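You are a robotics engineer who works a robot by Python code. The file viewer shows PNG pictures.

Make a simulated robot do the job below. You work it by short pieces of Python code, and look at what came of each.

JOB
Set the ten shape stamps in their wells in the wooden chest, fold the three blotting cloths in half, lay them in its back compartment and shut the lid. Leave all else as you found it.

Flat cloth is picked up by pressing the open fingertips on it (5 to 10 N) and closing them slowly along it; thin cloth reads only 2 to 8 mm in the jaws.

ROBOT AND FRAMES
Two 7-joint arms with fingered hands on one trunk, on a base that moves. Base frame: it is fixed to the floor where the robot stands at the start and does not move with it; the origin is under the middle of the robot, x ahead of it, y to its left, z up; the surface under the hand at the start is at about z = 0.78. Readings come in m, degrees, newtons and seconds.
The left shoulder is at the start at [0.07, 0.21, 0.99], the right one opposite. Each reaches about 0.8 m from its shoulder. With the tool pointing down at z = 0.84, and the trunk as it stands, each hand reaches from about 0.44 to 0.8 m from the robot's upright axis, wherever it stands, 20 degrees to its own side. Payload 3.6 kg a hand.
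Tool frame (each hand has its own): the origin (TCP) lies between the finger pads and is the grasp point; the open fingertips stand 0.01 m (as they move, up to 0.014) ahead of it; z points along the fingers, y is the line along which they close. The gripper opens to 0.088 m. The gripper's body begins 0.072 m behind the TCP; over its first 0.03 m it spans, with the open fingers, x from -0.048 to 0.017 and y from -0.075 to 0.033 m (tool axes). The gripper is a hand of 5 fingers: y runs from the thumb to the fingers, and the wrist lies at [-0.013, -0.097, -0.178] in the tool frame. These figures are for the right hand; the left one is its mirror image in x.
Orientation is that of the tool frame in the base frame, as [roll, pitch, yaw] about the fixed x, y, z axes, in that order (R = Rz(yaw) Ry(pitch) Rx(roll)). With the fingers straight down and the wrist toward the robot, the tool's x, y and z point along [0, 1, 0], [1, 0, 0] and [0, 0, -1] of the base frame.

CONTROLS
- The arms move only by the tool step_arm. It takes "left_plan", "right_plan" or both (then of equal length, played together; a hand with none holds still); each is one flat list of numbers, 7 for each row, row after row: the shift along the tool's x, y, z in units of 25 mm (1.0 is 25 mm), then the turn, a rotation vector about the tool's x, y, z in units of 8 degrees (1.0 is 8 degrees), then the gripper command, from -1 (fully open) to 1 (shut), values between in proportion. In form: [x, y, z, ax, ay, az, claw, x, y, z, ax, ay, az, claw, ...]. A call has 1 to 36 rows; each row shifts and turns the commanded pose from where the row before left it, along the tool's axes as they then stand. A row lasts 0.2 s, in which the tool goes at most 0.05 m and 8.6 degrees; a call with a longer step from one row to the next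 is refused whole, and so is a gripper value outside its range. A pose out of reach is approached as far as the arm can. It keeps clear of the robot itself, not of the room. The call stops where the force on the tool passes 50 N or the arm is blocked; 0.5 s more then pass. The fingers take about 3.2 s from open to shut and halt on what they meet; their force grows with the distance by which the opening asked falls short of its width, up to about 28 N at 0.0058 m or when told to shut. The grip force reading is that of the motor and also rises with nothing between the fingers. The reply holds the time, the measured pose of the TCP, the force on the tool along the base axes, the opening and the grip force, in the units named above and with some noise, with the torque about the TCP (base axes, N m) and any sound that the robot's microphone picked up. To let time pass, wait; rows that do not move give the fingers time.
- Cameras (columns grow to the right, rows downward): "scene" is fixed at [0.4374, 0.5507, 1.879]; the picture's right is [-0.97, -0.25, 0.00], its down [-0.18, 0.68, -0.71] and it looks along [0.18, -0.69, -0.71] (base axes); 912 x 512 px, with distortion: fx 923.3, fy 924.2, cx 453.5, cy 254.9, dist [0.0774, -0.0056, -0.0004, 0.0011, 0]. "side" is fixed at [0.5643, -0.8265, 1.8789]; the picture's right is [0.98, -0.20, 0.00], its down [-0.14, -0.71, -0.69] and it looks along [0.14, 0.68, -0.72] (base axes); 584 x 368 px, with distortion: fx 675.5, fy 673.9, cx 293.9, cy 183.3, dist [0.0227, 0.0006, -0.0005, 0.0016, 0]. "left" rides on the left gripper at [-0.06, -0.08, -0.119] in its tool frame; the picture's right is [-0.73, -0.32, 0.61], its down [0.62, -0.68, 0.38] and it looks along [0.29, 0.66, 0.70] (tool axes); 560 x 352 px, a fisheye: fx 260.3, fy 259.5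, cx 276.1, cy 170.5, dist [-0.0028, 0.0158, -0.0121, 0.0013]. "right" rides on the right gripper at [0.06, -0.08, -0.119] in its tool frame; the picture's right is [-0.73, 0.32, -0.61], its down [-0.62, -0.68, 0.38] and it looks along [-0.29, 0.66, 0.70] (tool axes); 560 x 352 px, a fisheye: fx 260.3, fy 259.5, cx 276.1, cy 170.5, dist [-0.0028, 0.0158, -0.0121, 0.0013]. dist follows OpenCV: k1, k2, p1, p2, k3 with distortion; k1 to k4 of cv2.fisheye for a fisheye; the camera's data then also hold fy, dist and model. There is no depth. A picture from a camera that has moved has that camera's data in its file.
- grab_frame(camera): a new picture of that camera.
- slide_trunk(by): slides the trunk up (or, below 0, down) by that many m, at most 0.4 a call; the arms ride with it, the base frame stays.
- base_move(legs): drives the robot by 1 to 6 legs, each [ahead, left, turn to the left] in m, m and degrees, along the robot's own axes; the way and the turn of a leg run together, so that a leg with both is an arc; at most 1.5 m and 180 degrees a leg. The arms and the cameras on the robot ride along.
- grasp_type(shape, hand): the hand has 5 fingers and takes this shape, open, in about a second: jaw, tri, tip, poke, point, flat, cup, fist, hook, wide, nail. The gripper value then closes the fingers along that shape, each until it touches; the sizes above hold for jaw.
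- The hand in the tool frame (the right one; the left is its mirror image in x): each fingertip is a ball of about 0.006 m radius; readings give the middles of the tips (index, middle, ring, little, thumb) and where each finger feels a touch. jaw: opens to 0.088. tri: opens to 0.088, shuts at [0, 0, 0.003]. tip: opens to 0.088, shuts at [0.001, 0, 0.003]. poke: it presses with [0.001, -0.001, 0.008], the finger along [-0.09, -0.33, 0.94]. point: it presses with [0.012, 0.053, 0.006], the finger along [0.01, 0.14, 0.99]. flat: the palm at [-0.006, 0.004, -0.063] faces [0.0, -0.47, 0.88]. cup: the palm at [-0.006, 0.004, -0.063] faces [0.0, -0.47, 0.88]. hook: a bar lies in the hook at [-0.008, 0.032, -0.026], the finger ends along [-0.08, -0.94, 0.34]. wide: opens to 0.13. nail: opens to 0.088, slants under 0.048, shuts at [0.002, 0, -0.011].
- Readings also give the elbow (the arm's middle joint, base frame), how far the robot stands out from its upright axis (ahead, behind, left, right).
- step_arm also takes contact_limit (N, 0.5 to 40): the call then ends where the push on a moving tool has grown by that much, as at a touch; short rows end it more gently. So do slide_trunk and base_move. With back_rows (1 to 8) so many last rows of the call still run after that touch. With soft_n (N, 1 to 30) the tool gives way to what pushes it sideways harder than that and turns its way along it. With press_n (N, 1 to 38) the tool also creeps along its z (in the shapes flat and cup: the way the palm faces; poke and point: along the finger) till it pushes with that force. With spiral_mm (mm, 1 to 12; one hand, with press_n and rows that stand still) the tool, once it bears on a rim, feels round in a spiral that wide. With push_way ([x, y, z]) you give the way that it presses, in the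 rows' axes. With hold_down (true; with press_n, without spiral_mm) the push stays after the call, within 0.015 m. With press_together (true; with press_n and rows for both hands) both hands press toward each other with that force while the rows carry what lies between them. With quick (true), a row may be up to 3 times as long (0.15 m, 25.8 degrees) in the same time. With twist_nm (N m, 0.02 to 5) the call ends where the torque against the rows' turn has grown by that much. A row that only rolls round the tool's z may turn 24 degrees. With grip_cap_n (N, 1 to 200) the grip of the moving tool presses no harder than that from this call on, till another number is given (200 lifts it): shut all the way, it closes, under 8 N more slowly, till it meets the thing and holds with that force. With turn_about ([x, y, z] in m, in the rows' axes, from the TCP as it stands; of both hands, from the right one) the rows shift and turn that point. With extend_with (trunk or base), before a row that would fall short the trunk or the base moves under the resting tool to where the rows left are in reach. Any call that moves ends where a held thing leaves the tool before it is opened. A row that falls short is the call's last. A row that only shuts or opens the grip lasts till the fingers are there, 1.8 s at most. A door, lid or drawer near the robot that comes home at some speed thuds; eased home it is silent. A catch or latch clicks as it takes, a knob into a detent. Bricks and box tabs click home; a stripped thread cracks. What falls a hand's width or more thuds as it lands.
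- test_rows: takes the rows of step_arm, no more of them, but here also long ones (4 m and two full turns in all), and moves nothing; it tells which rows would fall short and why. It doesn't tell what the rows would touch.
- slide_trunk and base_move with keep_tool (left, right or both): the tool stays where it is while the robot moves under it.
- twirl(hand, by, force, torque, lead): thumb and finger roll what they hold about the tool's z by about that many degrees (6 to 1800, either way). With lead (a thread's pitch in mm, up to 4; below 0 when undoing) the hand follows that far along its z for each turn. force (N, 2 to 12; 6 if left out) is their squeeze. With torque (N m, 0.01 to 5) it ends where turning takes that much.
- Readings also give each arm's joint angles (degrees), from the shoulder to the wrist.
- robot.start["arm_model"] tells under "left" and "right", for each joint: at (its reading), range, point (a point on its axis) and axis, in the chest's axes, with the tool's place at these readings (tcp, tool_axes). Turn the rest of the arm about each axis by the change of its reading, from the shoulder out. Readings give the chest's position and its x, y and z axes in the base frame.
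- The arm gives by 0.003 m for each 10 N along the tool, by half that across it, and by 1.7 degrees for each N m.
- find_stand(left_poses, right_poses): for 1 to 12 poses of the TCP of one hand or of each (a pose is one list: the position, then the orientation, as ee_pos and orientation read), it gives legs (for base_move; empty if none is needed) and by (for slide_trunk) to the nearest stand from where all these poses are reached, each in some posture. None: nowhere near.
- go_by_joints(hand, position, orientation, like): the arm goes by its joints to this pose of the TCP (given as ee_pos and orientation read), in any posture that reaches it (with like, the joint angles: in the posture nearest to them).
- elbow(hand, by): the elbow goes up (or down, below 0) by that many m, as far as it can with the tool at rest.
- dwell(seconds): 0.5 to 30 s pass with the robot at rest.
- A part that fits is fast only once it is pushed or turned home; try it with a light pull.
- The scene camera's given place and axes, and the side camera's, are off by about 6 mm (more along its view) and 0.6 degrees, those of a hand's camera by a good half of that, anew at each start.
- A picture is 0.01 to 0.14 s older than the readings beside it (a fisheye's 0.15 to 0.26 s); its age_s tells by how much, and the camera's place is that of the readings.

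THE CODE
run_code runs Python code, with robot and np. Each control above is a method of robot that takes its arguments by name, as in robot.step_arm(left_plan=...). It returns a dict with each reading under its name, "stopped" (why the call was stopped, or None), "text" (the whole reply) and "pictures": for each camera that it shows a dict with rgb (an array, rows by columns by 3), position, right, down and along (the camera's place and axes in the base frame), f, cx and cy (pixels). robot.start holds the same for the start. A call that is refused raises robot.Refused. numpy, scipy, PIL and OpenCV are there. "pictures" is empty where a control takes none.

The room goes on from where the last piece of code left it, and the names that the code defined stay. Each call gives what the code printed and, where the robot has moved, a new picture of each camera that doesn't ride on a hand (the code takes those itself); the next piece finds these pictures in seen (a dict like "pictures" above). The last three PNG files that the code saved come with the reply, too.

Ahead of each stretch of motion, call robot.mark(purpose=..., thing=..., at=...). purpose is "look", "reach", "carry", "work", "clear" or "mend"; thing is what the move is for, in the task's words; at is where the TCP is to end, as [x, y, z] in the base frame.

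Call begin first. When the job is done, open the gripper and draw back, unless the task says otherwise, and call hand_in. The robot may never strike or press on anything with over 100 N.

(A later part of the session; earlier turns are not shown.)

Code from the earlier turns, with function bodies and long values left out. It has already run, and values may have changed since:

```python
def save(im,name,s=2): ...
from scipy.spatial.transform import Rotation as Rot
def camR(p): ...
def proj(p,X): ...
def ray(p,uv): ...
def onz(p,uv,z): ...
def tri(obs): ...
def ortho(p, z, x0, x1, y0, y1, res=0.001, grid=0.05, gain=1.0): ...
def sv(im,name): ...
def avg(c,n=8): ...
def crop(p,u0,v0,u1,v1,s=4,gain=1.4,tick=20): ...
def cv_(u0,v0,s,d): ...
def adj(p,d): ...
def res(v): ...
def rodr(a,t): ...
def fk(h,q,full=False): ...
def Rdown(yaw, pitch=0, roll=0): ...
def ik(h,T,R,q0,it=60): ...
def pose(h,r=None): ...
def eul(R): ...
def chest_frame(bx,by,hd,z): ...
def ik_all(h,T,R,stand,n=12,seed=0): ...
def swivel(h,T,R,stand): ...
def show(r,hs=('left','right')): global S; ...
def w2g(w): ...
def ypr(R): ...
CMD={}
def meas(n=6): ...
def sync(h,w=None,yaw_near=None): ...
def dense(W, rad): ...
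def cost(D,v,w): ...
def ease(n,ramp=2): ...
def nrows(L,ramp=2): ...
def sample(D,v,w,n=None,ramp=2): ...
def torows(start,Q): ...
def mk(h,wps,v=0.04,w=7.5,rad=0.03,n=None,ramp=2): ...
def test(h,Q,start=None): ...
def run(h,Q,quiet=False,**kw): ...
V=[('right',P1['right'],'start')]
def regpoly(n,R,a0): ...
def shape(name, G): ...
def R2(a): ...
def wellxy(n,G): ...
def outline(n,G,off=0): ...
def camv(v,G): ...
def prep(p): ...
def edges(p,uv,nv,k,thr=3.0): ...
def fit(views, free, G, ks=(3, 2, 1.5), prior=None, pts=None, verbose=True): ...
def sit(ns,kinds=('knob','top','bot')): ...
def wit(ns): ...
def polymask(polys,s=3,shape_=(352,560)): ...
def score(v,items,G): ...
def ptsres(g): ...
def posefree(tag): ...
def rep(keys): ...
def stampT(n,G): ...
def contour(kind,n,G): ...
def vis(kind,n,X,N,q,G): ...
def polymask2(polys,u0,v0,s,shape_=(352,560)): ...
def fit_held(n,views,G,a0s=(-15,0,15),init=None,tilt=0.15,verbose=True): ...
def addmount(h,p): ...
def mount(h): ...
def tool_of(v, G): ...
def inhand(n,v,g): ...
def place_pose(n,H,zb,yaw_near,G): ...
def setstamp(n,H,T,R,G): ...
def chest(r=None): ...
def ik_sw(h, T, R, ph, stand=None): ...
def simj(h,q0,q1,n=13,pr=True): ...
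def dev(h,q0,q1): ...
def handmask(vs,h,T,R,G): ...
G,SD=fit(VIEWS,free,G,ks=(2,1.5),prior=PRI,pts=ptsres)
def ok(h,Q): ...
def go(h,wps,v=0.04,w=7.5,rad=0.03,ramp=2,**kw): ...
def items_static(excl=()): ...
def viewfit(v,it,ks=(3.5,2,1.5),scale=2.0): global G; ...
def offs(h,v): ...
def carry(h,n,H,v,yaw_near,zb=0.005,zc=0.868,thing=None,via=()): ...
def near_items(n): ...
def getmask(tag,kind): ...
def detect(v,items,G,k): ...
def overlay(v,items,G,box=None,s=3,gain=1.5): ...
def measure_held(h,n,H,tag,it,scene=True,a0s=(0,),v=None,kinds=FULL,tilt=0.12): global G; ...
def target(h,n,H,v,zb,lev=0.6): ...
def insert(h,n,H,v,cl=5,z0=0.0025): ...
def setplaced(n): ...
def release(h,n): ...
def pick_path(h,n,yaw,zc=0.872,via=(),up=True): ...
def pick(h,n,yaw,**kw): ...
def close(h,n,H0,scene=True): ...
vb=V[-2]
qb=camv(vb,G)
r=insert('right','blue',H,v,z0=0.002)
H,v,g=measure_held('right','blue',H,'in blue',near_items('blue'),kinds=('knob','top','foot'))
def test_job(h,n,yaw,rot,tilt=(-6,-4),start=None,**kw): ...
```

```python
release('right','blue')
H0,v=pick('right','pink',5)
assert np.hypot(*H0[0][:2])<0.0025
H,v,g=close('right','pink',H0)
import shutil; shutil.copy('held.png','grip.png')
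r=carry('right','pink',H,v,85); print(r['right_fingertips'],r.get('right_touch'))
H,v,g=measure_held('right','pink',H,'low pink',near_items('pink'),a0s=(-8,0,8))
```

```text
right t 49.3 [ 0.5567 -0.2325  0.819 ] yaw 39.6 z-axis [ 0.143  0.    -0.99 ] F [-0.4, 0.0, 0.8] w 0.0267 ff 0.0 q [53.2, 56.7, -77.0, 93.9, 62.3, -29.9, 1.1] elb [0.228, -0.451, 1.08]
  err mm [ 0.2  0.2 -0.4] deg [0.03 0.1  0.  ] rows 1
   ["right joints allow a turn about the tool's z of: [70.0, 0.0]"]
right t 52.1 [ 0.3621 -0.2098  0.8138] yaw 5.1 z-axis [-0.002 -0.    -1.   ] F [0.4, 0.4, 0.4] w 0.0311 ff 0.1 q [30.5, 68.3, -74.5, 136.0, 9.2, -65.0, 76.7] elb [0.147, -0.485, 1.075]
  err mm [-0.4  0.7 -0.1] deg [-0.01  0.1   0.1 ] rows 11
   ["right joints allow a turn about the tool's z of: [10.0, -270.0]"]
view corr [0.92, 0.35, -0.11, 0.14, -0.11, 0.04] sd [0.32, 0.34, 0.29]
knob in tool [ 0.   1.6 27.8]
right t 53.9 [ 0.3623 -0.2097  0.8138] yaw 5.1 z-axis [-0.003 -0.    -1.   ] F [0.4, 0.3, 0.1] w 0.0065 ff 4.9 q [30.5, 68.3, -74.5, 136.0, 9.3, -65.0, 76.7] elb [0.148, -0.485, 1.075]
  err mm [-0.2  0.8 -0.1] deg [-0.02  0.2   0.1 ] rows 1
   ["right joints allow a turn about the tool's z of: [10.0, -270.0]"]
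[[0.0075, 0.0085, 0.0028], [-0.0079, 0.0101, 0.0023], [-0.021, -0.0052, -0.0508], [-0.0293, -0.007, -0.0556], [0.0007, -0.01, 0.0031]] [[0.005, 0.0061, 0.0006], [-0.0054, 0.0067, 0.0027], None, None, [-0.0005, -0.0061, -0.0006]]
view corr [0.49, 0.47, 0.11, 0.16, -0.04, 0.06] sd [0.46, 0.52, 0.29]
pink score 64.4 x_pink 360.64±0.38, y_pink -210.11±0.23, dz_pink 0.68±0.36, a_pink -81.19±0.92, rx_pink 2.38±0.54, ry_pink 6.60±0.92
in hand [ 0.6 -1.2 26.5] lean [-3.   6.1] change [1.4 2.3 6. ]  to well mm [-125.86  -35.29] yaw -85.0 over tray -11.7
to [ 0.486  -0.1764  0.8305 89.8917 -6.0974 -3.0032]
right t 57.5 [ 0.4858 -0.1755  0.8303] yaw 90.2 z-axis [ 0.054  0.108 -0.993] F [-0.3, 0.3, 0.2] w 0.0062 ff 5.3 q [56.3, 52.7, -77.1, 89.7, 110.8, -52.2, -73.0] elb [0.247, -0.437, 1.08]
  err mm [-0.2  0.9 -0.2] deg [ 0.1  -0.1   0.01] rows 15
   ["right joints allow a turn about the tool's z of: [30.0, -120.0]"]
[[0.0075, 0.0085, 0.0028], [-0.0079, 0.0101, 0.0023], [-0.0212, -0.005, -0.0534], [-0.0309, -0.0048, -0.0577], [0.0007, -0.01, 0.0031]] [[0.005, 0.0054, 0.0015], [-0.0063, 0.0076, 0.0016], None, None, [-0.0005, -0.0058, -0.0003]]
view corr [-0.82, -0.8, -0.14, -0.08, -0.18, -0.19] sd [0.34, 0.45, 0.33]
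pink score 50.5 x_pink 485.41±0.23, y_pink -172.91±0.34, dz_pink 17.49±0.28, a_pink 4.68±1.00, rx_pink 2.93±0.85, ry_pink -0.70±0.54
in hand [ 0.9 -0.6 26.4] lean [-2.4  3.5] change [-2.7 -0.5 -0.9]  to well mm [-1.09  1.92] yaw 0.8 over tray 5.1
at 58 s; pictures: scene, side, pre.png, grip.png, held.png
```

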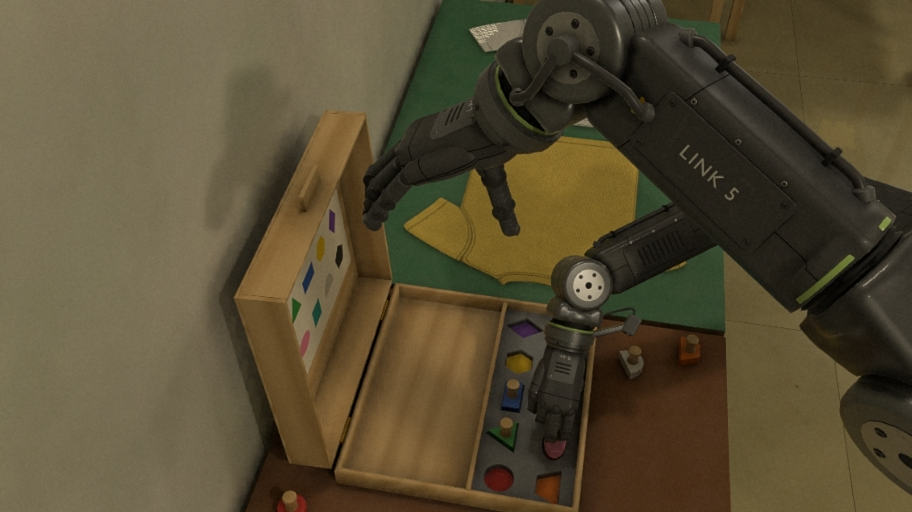

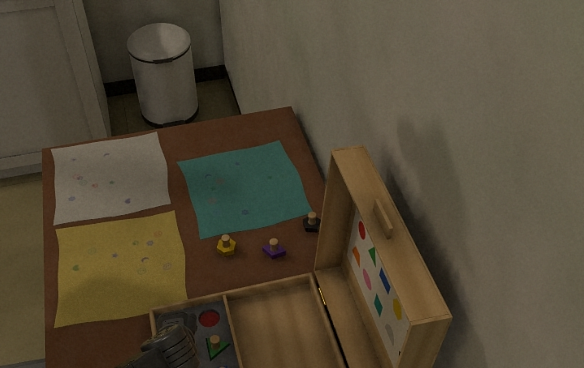

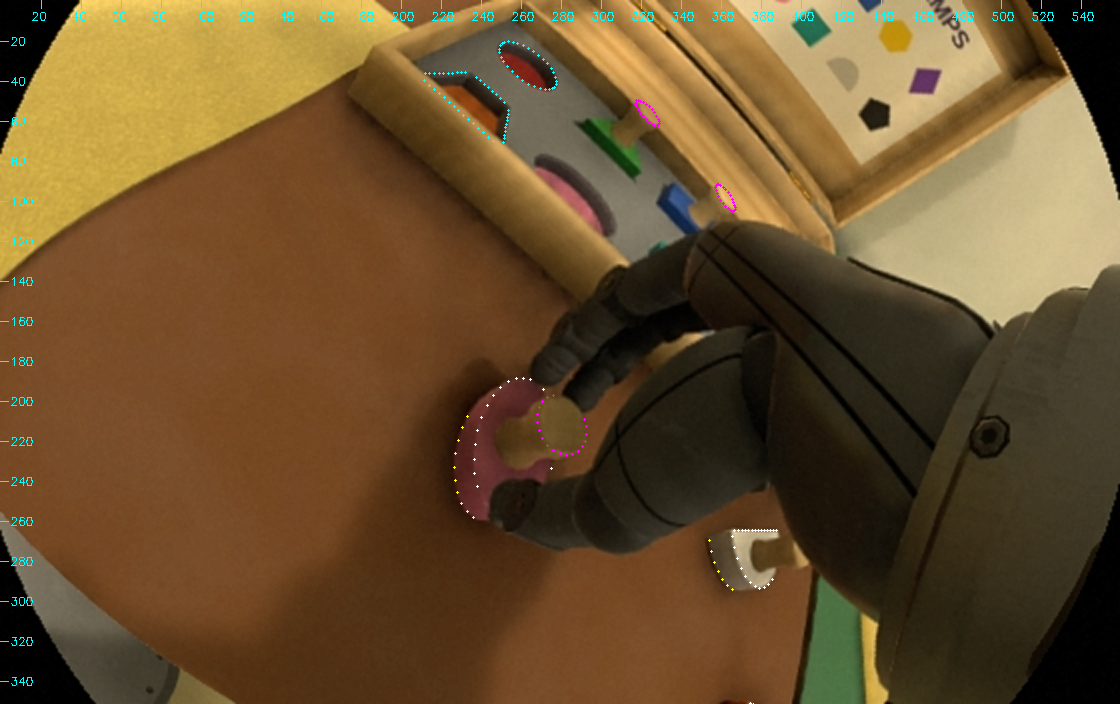

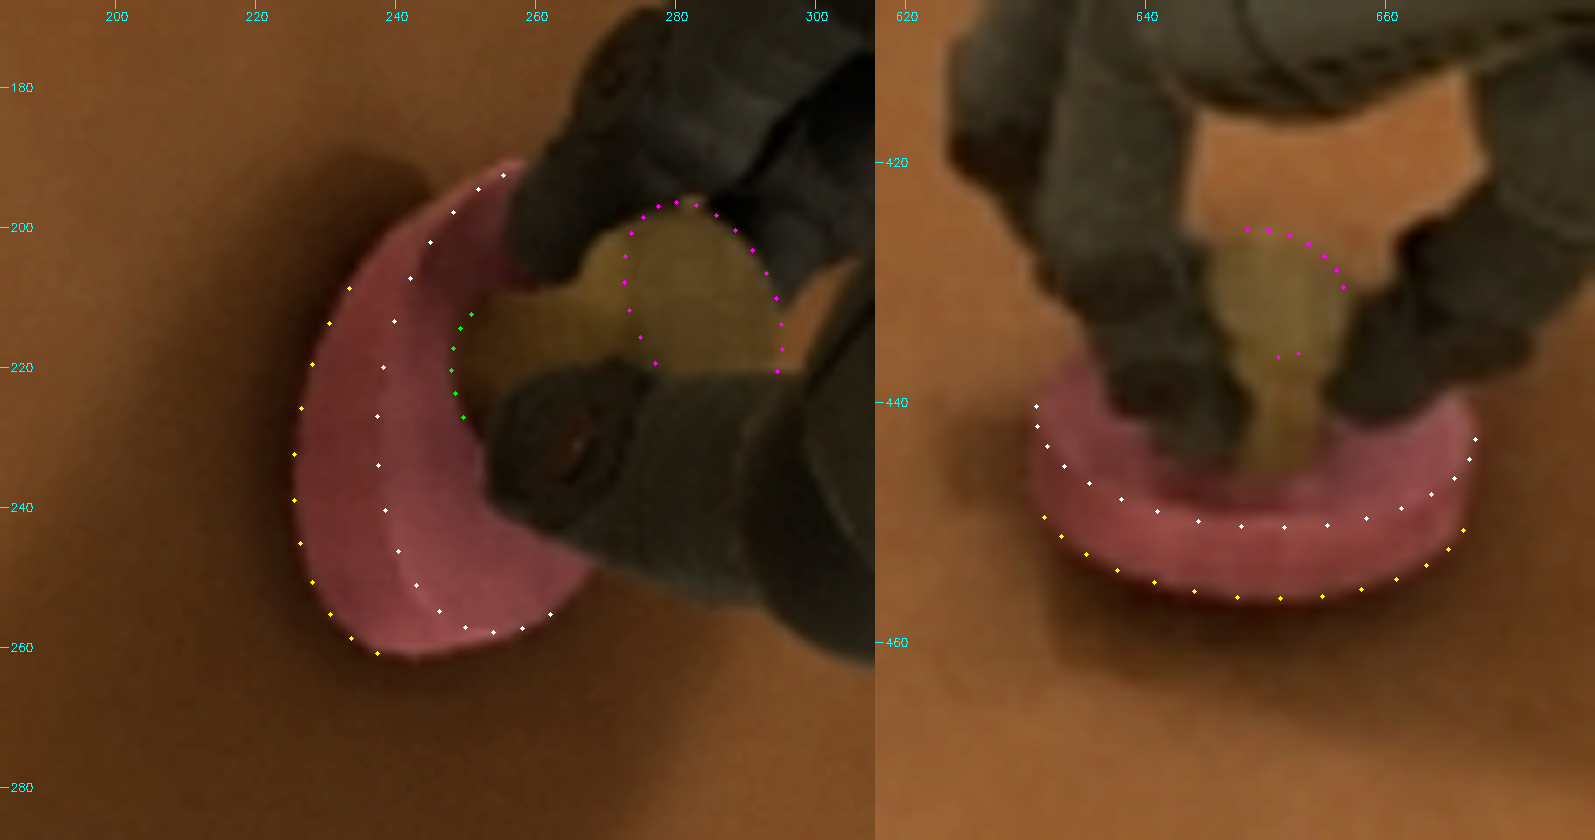

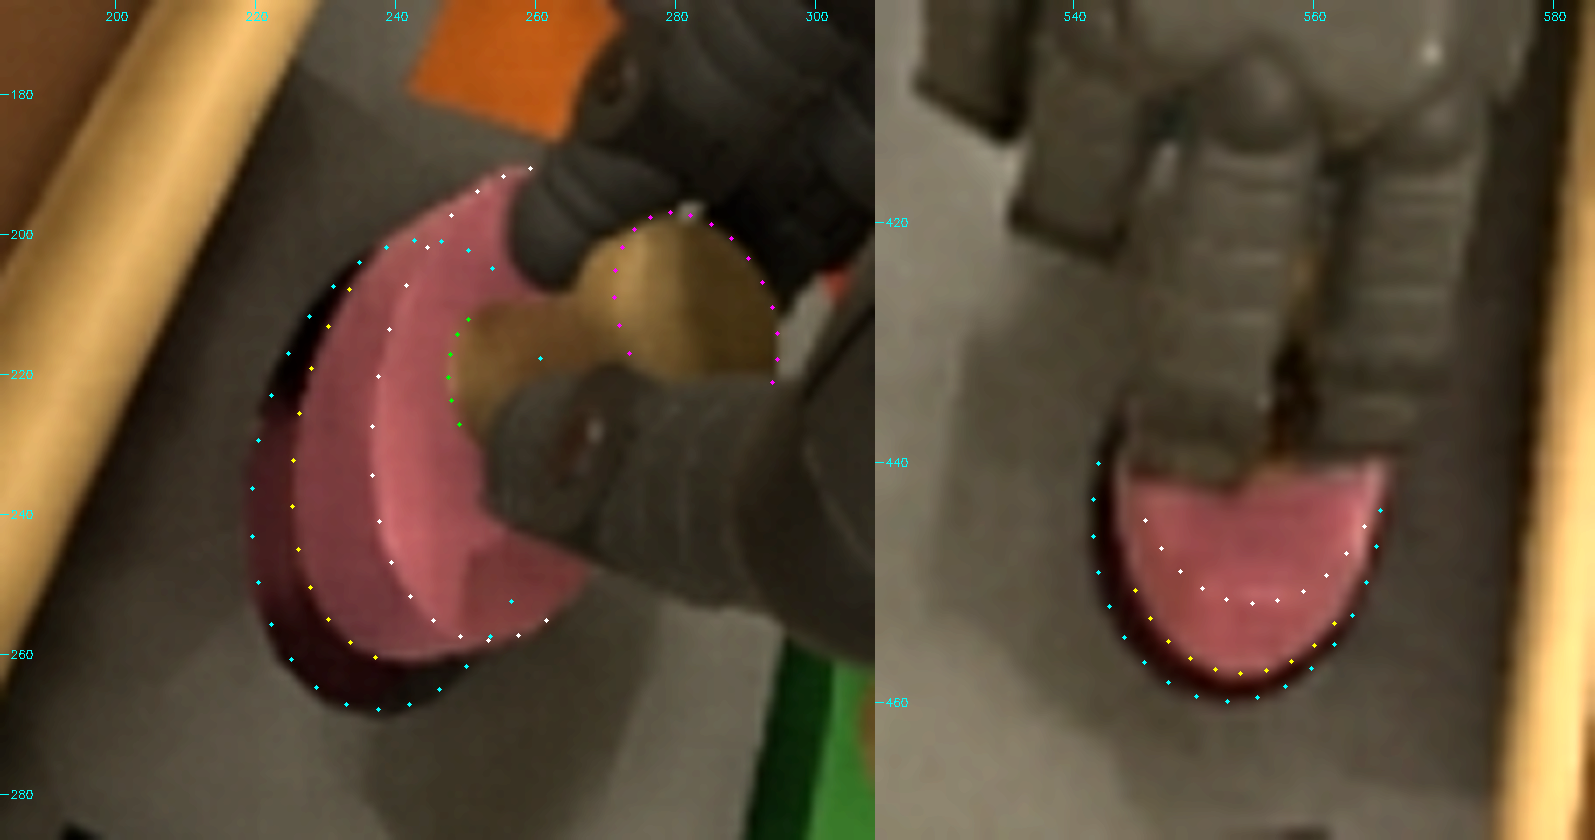

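```python
r=insert('right','pink',H,v)
H,v,g=measure_held('right','pink',H,'in pink',near_items('pink'),kinds=('knob','top','foot'))
for yaw in (130,140,150): print('orange',yaw,test_job('right','orange',yaw,-176))
```

```text
right t 58.9 [ 0.4867 -0.1766  0.8184] yaw 89.6 z-axis [ 0.043  0.078 -0.996] F [-0.3, 1.2, 2.3] w 0.0046 ff 5.8 q [56.1, 51.5, -77.9, 88.2, 109.0, -52.1, -71.8] elb [0.25, -0.433, 1.077]
  err mm [-0.6  0.9  0.8] deg [0.16 0.18 0.26] rows 5
   ["right joints allow a turn about the tool's z of: [30.0, -120.0]"]
view corr [-0.86, -0.45, -0.16, -0.04, -0.17, -0.21] sd [0.32, 0.42, 0.33]
pink score 38.9 x_pink 487.06±0.31, y_pink -174.91±0.46, dz_pink 5.66±0.34, a_pink 6.39±1.08, rx_pink 2.14±0.90, ry_pink -0.48±0.67
in hand [ 0.1 -0.4 26.4] lean [-1.9  2.5] change [-1.1 -0.3 -2.3]  to well mm [ 0.57 -0.09] yaw 2.5 over tray -6.7
orange 130 10+16 every row is in reach
orange 140 10+16 every row is in reach
orange 150 10+16 every row is in reach
at 59 s; pictures: scene, side, held.png
```

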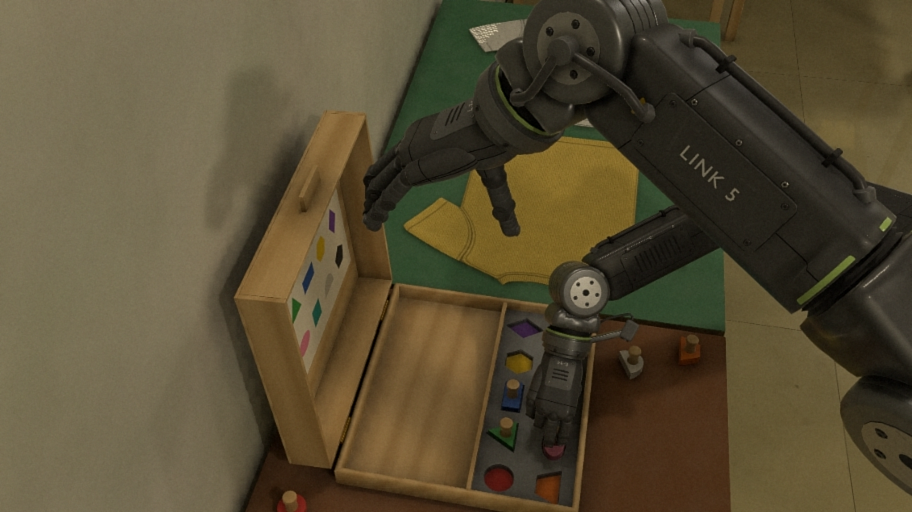

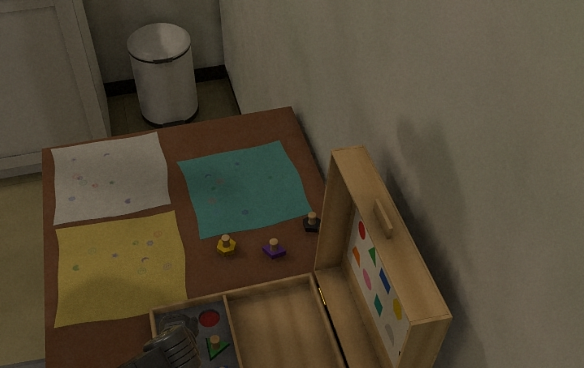

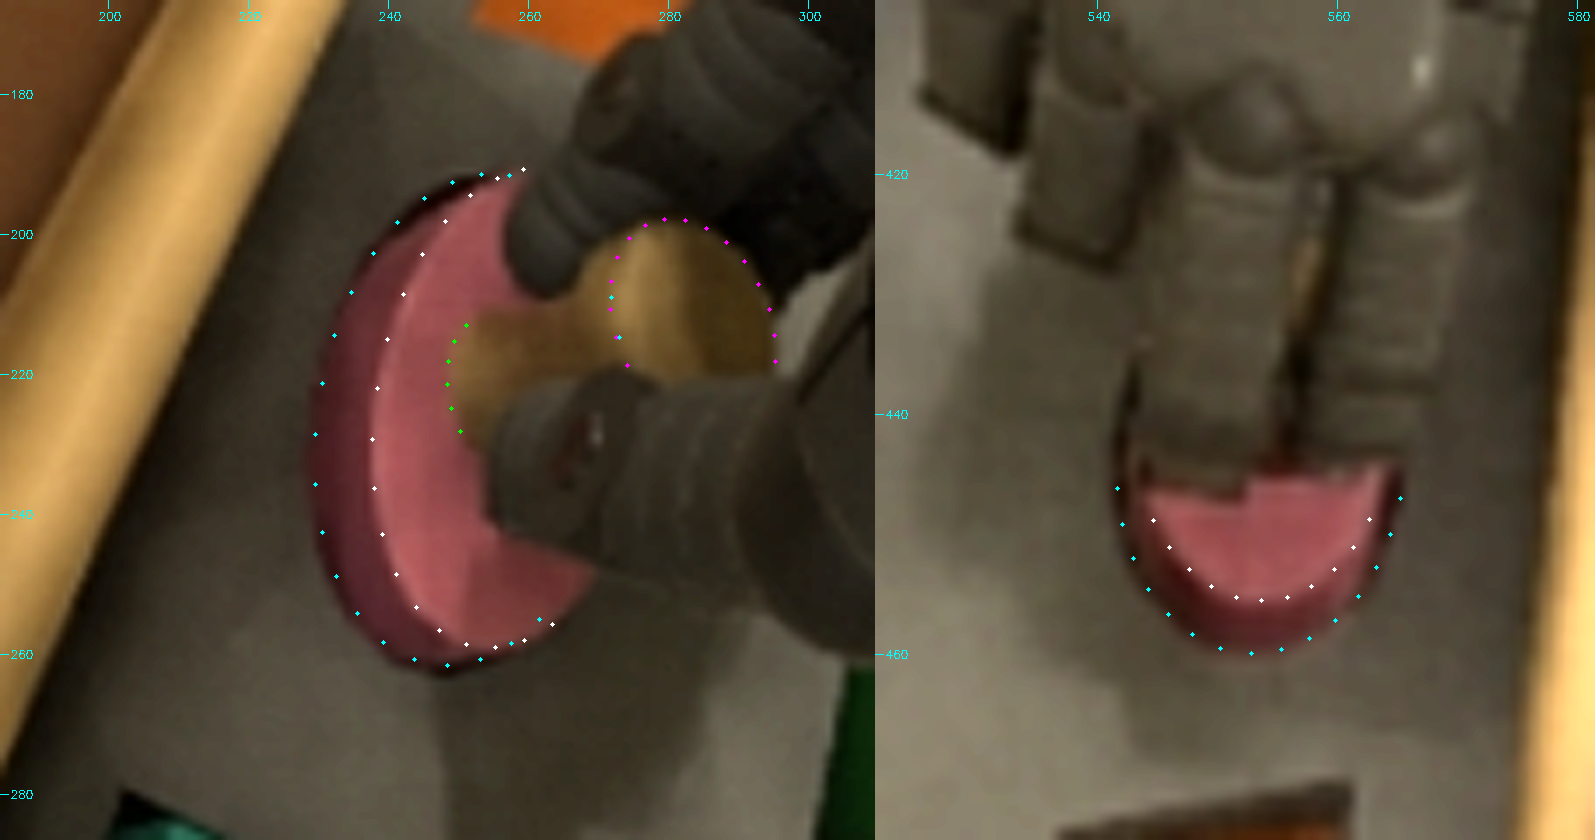

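```python
release('right','pink')
H0,v=pick('right','orange',145)
assert np.hypot(*H0[0][:2])<0.003
H,v,g=close('right','orange',H0)
```

```text
right t 60.8 [ 0.4872 -0.1769  0.8171] yaw 89.6 z-axis [ 0.043  0.076 -0.996] F [-0.2, 0.4, 0.9] w 0.0243 ff 0.1 q [56.0, 51.4, -77.9, 88.0, 109.0, -52.1, -71.9] elb [0.251, -0.432, 1.076]
  err mm [-0.1  0.6 -0.5] deg [0.06 0.19 0.25] rows 1
   ["right joints allow a turn about the tool's z of: [30.0, -120.0]"]
right t 63.9 [ 0.3205 -0.3881  0.8133] yaw 145.0 z-axis [-0.004  0.001 -1.   ] F [0.1, 0.3, 0.4] w 0.0313 ff 0.1 q [94.6, 71.2, -134.3, 94.7, 120.2, -74.3, -137.1] elb [0.19, -0.494, 1.18]
  err mm [-0.3  0.4 -0.6] deg [ 0.03  0.22 -0.  ] rows 13
   ["right joints allow a turn about the tool's z of: [100.0, -70.0]"]
view corr [1.64, -1.32, 0.06, -0.18, -0.2, 0.02] sd [0.39, 0.37, 0.36]
knob in tool [ 0.1 -3.1 28.5]
Traceback (most recent call last):
  File "code40", line 4, in <module>
    assert np.hypot(*H0[0][:2])<0.003
           ^^^^^^^^^^^^^^^^^^^^^^^^^^
AssertionError
at 64 s; pictures: scene, side, pre.png
```

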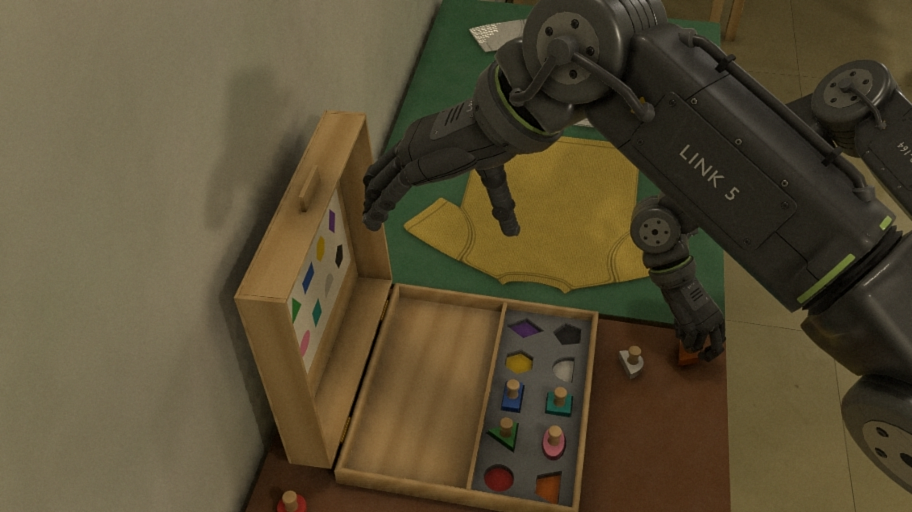

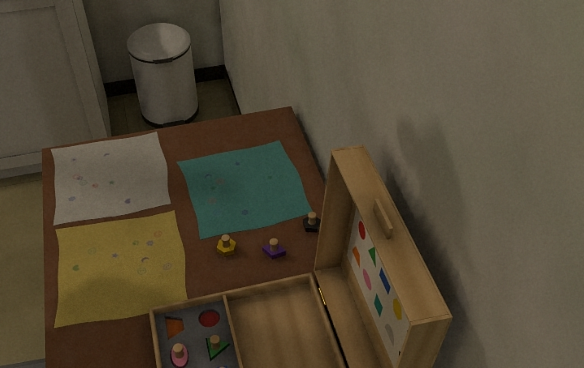

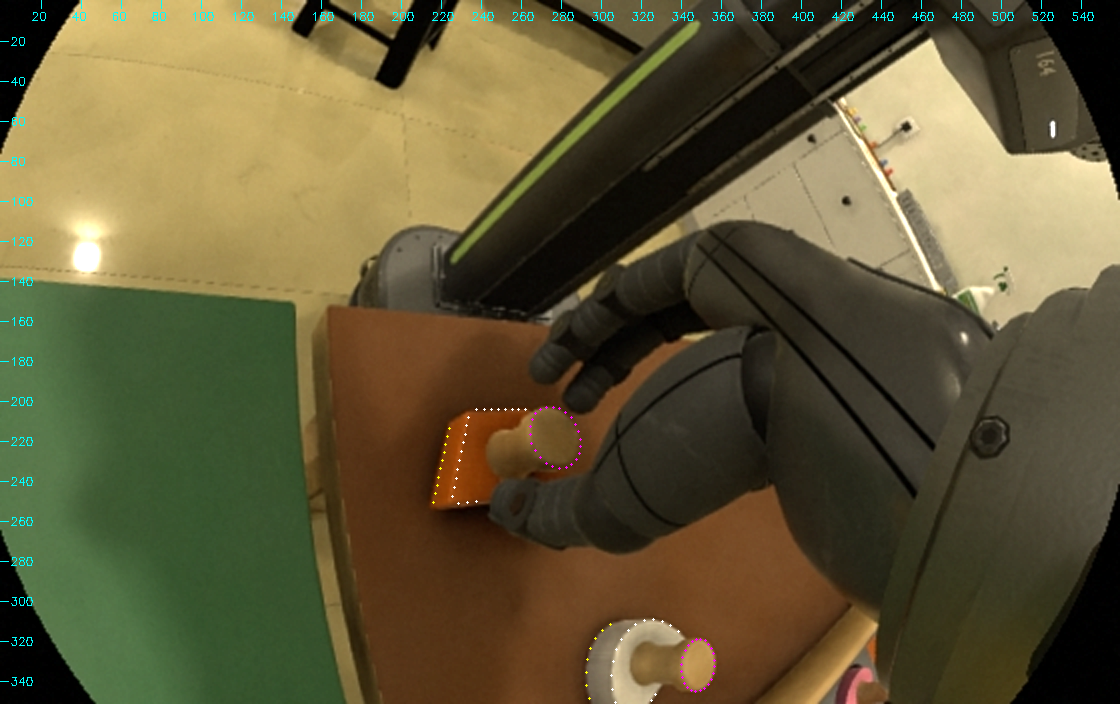

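```python
vo=v; qo=camv(vo,G)
for uv in [(193,43),(151,17),(218,24),(318,26)]: print('floor',onz(qo,uv,0))
def close(h,n,H0,scene=True):
    c=CMD[h].copy(); d=Rdown(*c[3:6])@np.r_[H0[0][:2],0]; Q=[]
    if np.linalg.norm(d)>0.0015: c[:3]+=d; Q.append(np.r_[c[:6],0.026])
    Q.append(np.r_[c[:6],0.0])
    r=run(h,np.array(Q),grip_cap_n=5); print(r[h+'_fingertips'],r.get(h+'_touch'))
    Hi=(np.array([0.001*(1 if h=='right' else -1),-0.003,0.026]),Rot.from_euler('x',5,degrees=True).as_matrix()@H0[1])
    out=measure_held(h,n,Hi,'grip '+n,near_items(n),a0s=(-12,0,12),scene=scene); shutil.copy('held.png','grip.png')
    return out
H,v,g=close('right','orange',H0)
```

```text
floor [-0.9037 -0.1279  0.    ]
floor [-1.0293 -0.4138  0.    ]
floor [-1.2127  0.0424  0.    ]
floor [-2.1743  1.3779  0.    ]
right t 65.9 [ 0.3235 -0.3898  0.8132] yaw 145.0 z-axis [-0.002 -0.    -1.   ] F [0.3, 0.5, 0.2] w 0.0059 ff 5.1 q [94.3, 70.9, -134.0, 93.9, 120.5, -74.5, -137.5] elb [0.191, -0.493, 1.18]
  err mm [ 0.2  0.6 -0.7] deg [-0.02  0.14 -0.  ] rows 2
   ["right joints allow a turn about the tool's z of: [100.0, -70.0]"]
[[0.008, 0.0061, 0.0041], [-0.0071, 0.0099, 0.0032], [-0.0207, -0.006, -0.0504], [-0.0296, -0.0055, -0.0549], [-0.0005, -0.011, 0.0023]] [[0.0038, 0.0058, 0.0007], [-0.0068, 0.0078, 0.0032], None, None, [0.0003, -0.0064, 0.0008]]
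view corr [0.59, -0.83, 0.68, -0.14, -0.04, 0.07] sd [0.45, 0.5, 0.56]
orange score 53.2 x_orange 323.85±0.32, y_orange -389.52±0.32, dz_orange 0.79±0.30, a_orange -172.46±0.82, rx_orange -3.83±0.87, ry_orange -1.70±0.86
in hand [-0.6 -1.3 26.2] lean [-2.1  3.7] change [-1.7  2.4 -3.6]  to well mm [-158.27 -280.16] yaw -176.3 over tray -11.6
at 66 s; pictures: scene, side, held.png, grip.png
```

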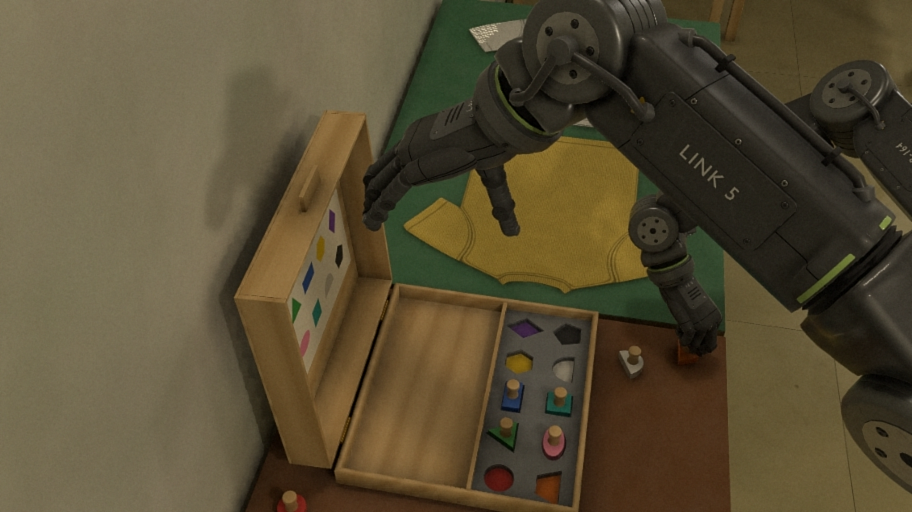

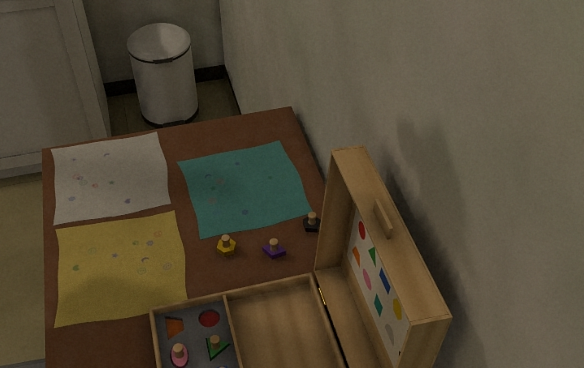

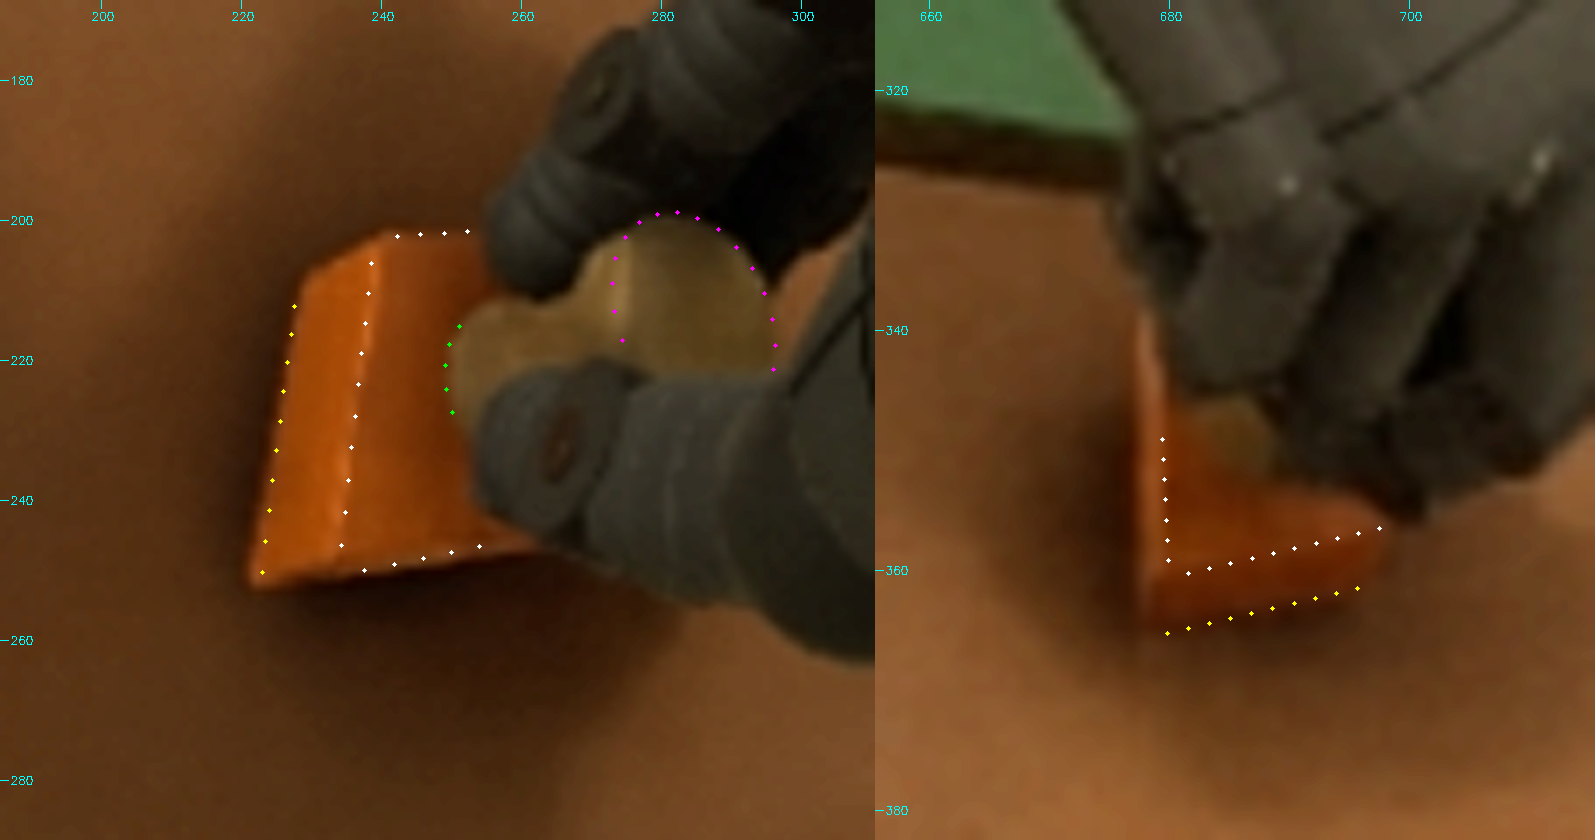

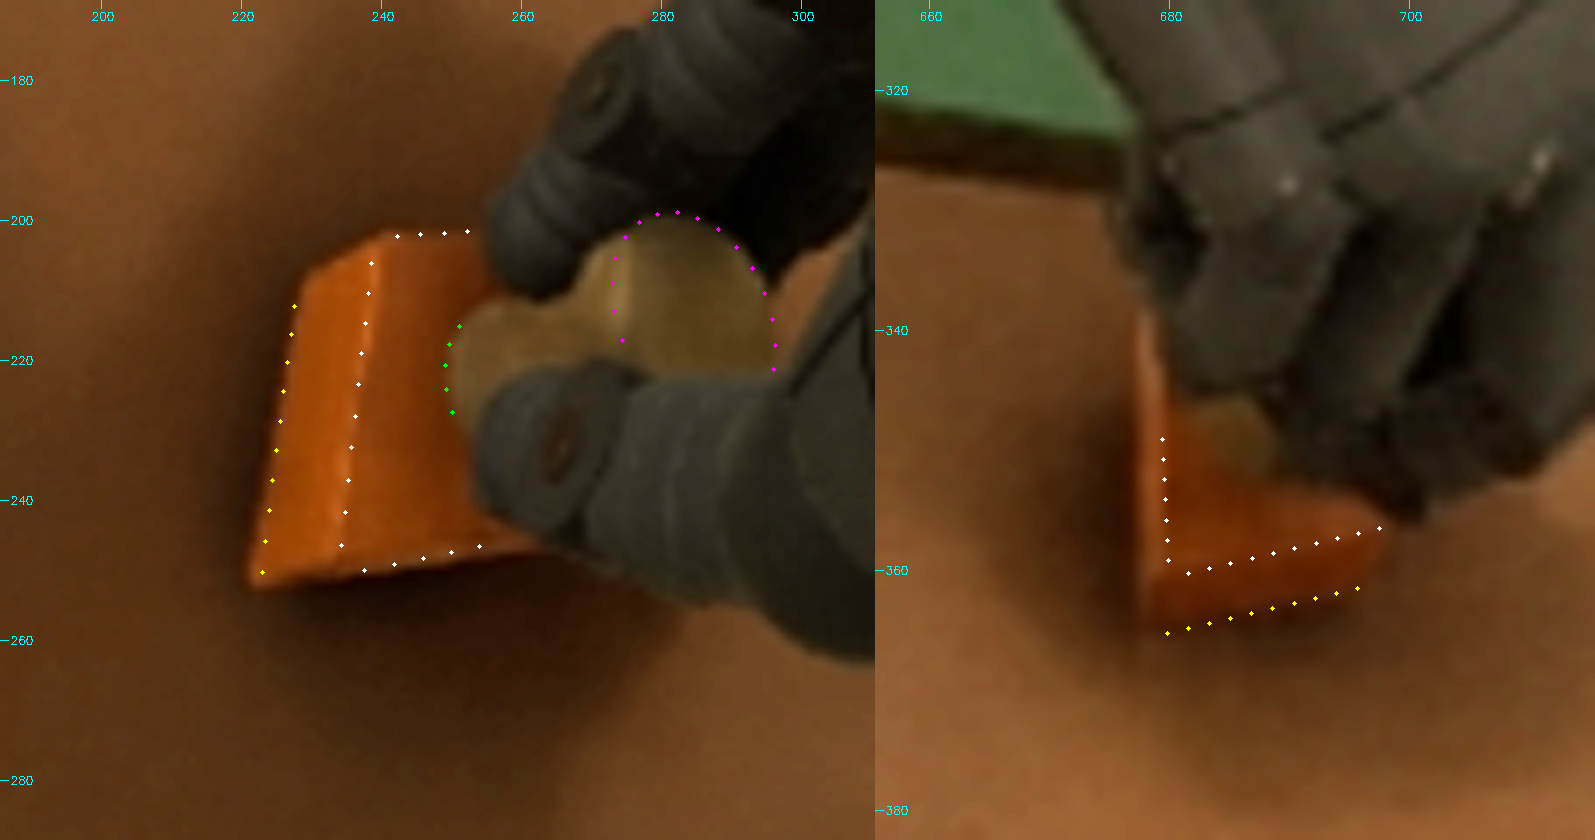

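```python
r=carry('right','orange',H,v,-38,zc=0.872); print(r['right_fingertips'],r.get('right_touch'))
H,v,g=measure_held('right','orange',H,'low orange',near_items('orange'),a0s=(-8,0,8),scene=['scene','side'])
sv(overlay(v,near_items('orange'),G,None,2,2),'pre.png')
```

```text
to [  0.4832  -0.1084   0.8303 -38.6494  -3.6971  -2.1211]
right t 72.9 [ 0.4833 -0.1083  0.8302] yaw -38.4 z-axis [ 0.027 -0.07  -0.997] F [0.3, 0.6, 0.4] w 0.0051 ff 4.8 q [95.1, 14.0, -132.6, 105.9, 54.0, -81.0, 143.3] elb [0.373, -0.264, 1.197]
  err mm [ 0.1  0.1 -0.1] deg [-0.06  0.05  0.15] rows 29
   ["right joints allow a turn about the tool's z of: [60.0, -90.0]"]
[[0.008, 0.0061, 0.0041], [-0.008, 0.0094, 0.0036], [-0.0208, -0.0034, -0.0547], [-0.031, -0.0047, -0.0573], [-0.0005, -0.011, 0.0023]] [[0.0046, 0.0049, 0.0011], [-0.0057, 0.0067, 0.0029], None, None, [-0.001, -0.007, 0.0011]]
view corr [0.92, 0.5, 0.3, 0.19, -0.06, 0.09] sd [0.38, 0.34, 0.21]
orange score 57.5 x_orange 481.63±0.37, y_orange -109.47±0.32, dz_orange 16.84±0.33, a_orange -6.50±0.74, rx_orange 5.02±0.90, ry_orange -0.33±0.89
in hand [ 0.1 -2.2 26.8] lean [-6.4  6.4] change [ 3.5  3.4 10.5]  to well mm [-0.49 -0.11] yaw -10.4 over tray 4.5
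at 73 s; pictures: scene, side, pre.png
```

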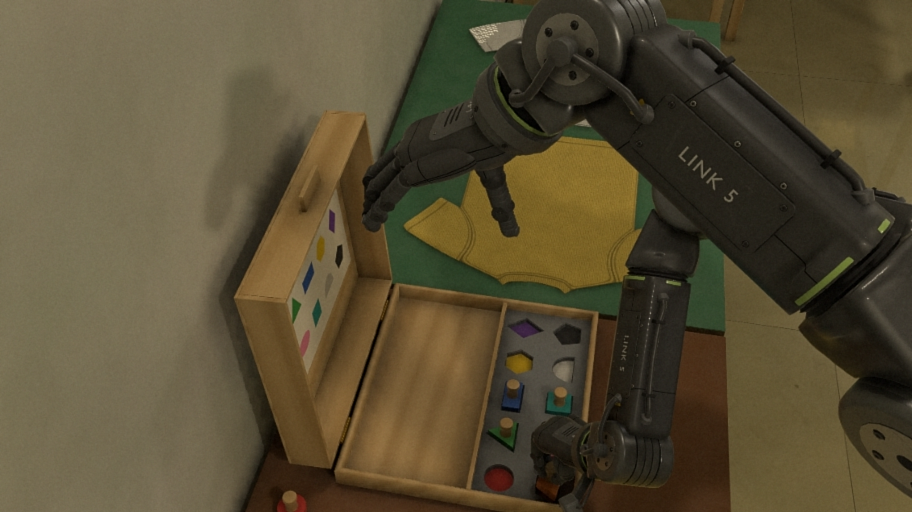

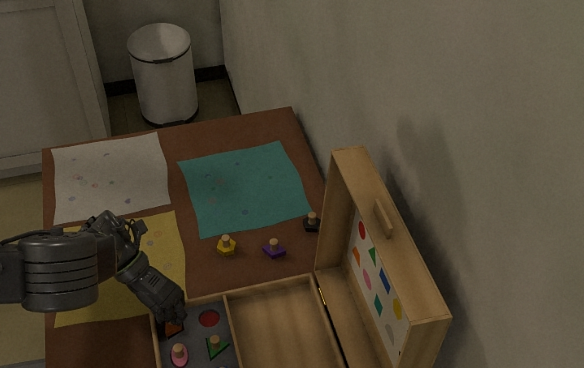

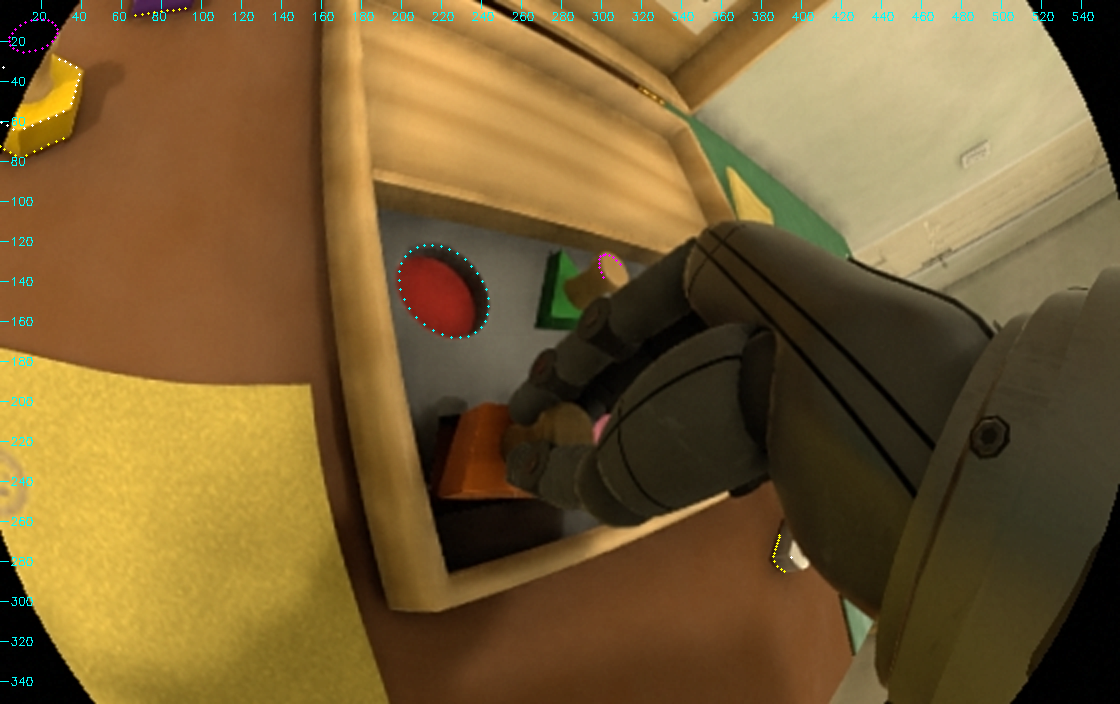

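View /workdir/runs/start0/held.png

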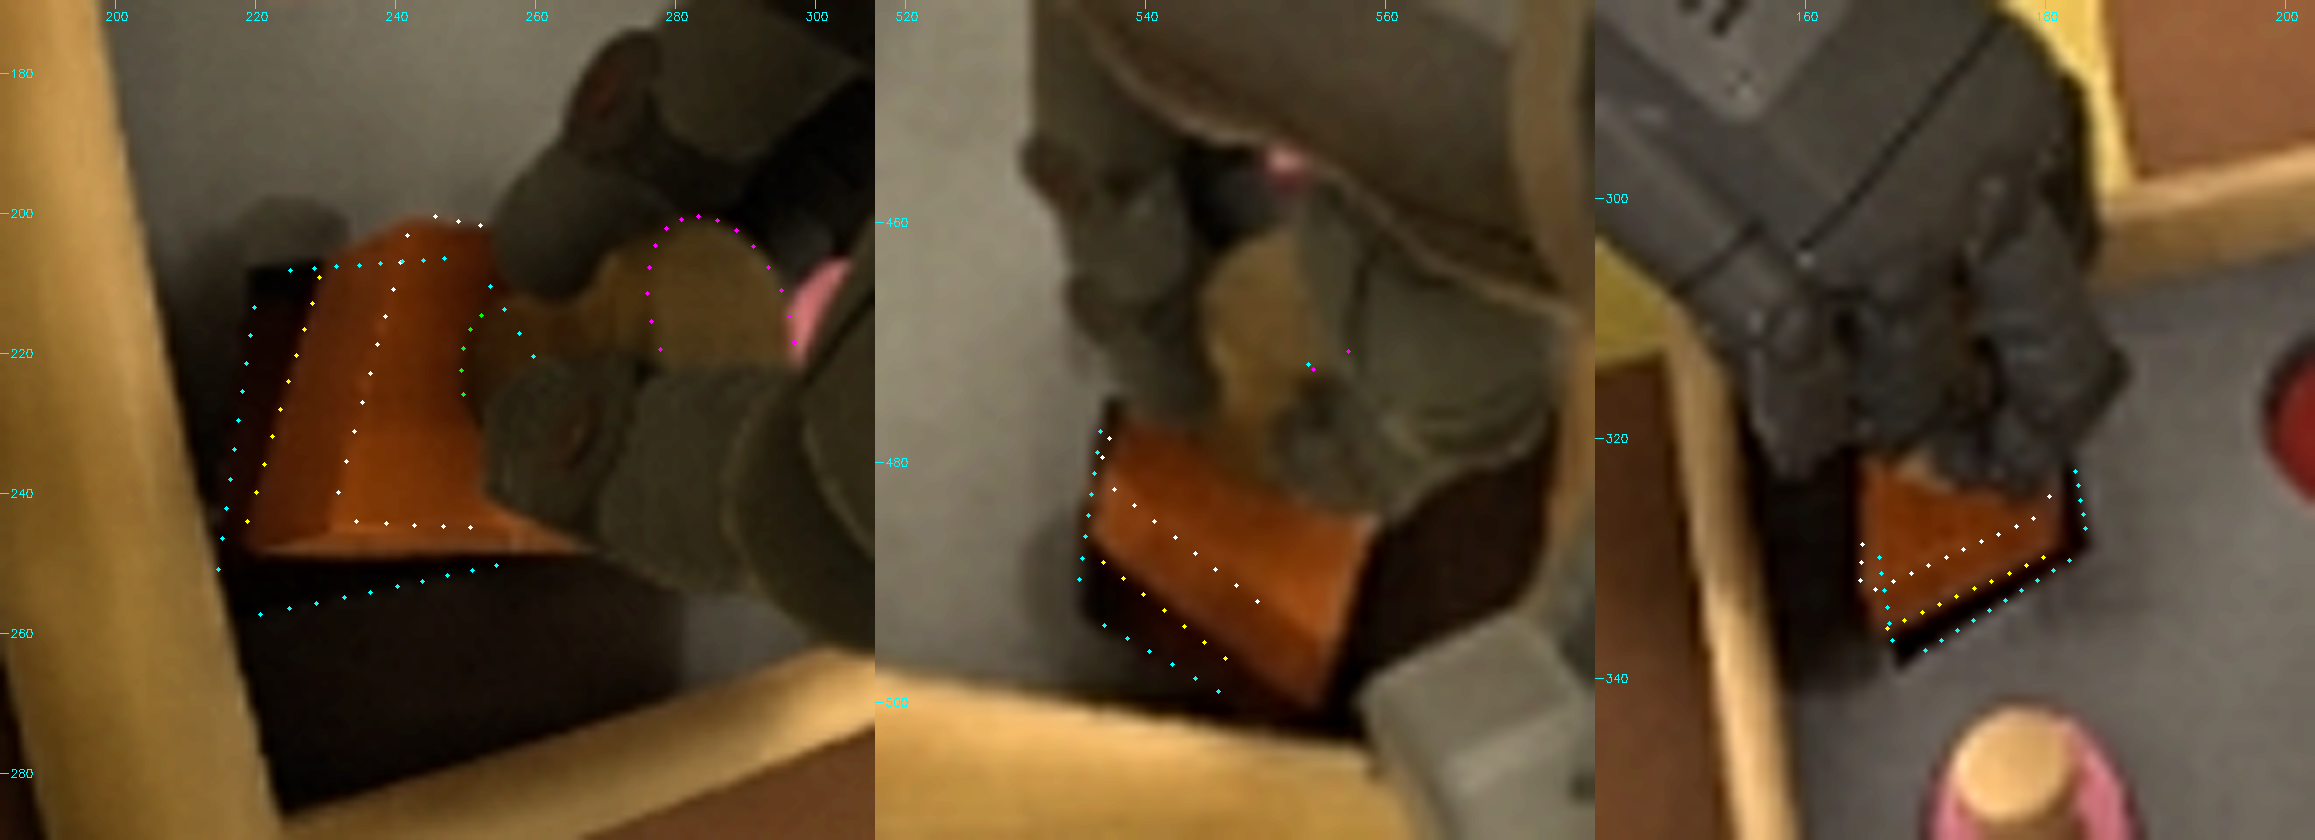

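```python
r=insert('right','orange',H,v)
H,v,g=measure_held('right','orange',H,'in orange',near_items('orange'),kinds=('knob','top','foot'),scene=['scene','side'])
for yaw in (-55,-45,-35): print('white',yaw,test_job('right','white',yaw,160))
```

```text
STOPPED: stopped in row 8 (right hand): the force on the tool changed by as much as was asked; the commanded pose now lies on the row's line, as far along as the tool got
right t 75.0 [ 0.484  -0.1066  0.824 ] yaw -27.9 z-axis [ 0.043 -0.114 -0.993] F [-0.1, 0.2, -0.2] w 0.0051 ff 5.3 q [96.5, 12.0, -137.2, 107.2, 48.8, -77.0, 139.6] elb [0.3751, -0.255, 1.205]
  err mm [0.5 0.1 6.1] deg [0.05 0.12 0.08] rows 8
   ["right joints allow a turn about the tool's z of: [70.0, -80.0]", "stopped in row 8 (right hand): the force on the tool changed by as much as was asked; the commanded pose now lies on the row's line, as far along as the tool got"]
view corr [1.05, 0.8, 0.46, 0.06, -0.15, 0.1] sd [0.39, 0.36, 0.18]
orange score 47.1 x_orange 482.33±0.44, y_orange -111.55±0.58, dz_orange 14.17±0.35, a_orange 12.29±0.81, rx_orange -5.08±1.26, ry_orange -0.21±1.05
in hand [-1.8 -1.7 23.7] lean [-0.3  2.7] change [-4.2 -5.4 -8.6]  to well mm [ 0.21 -2.19] yaw 8.4 over tray 1.8
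white -55 9+15 every row is in reach
white -45 9+15 every row is in reach
white -35 9+15 every row is in reach
at 75 s; pictures: scene, side
```

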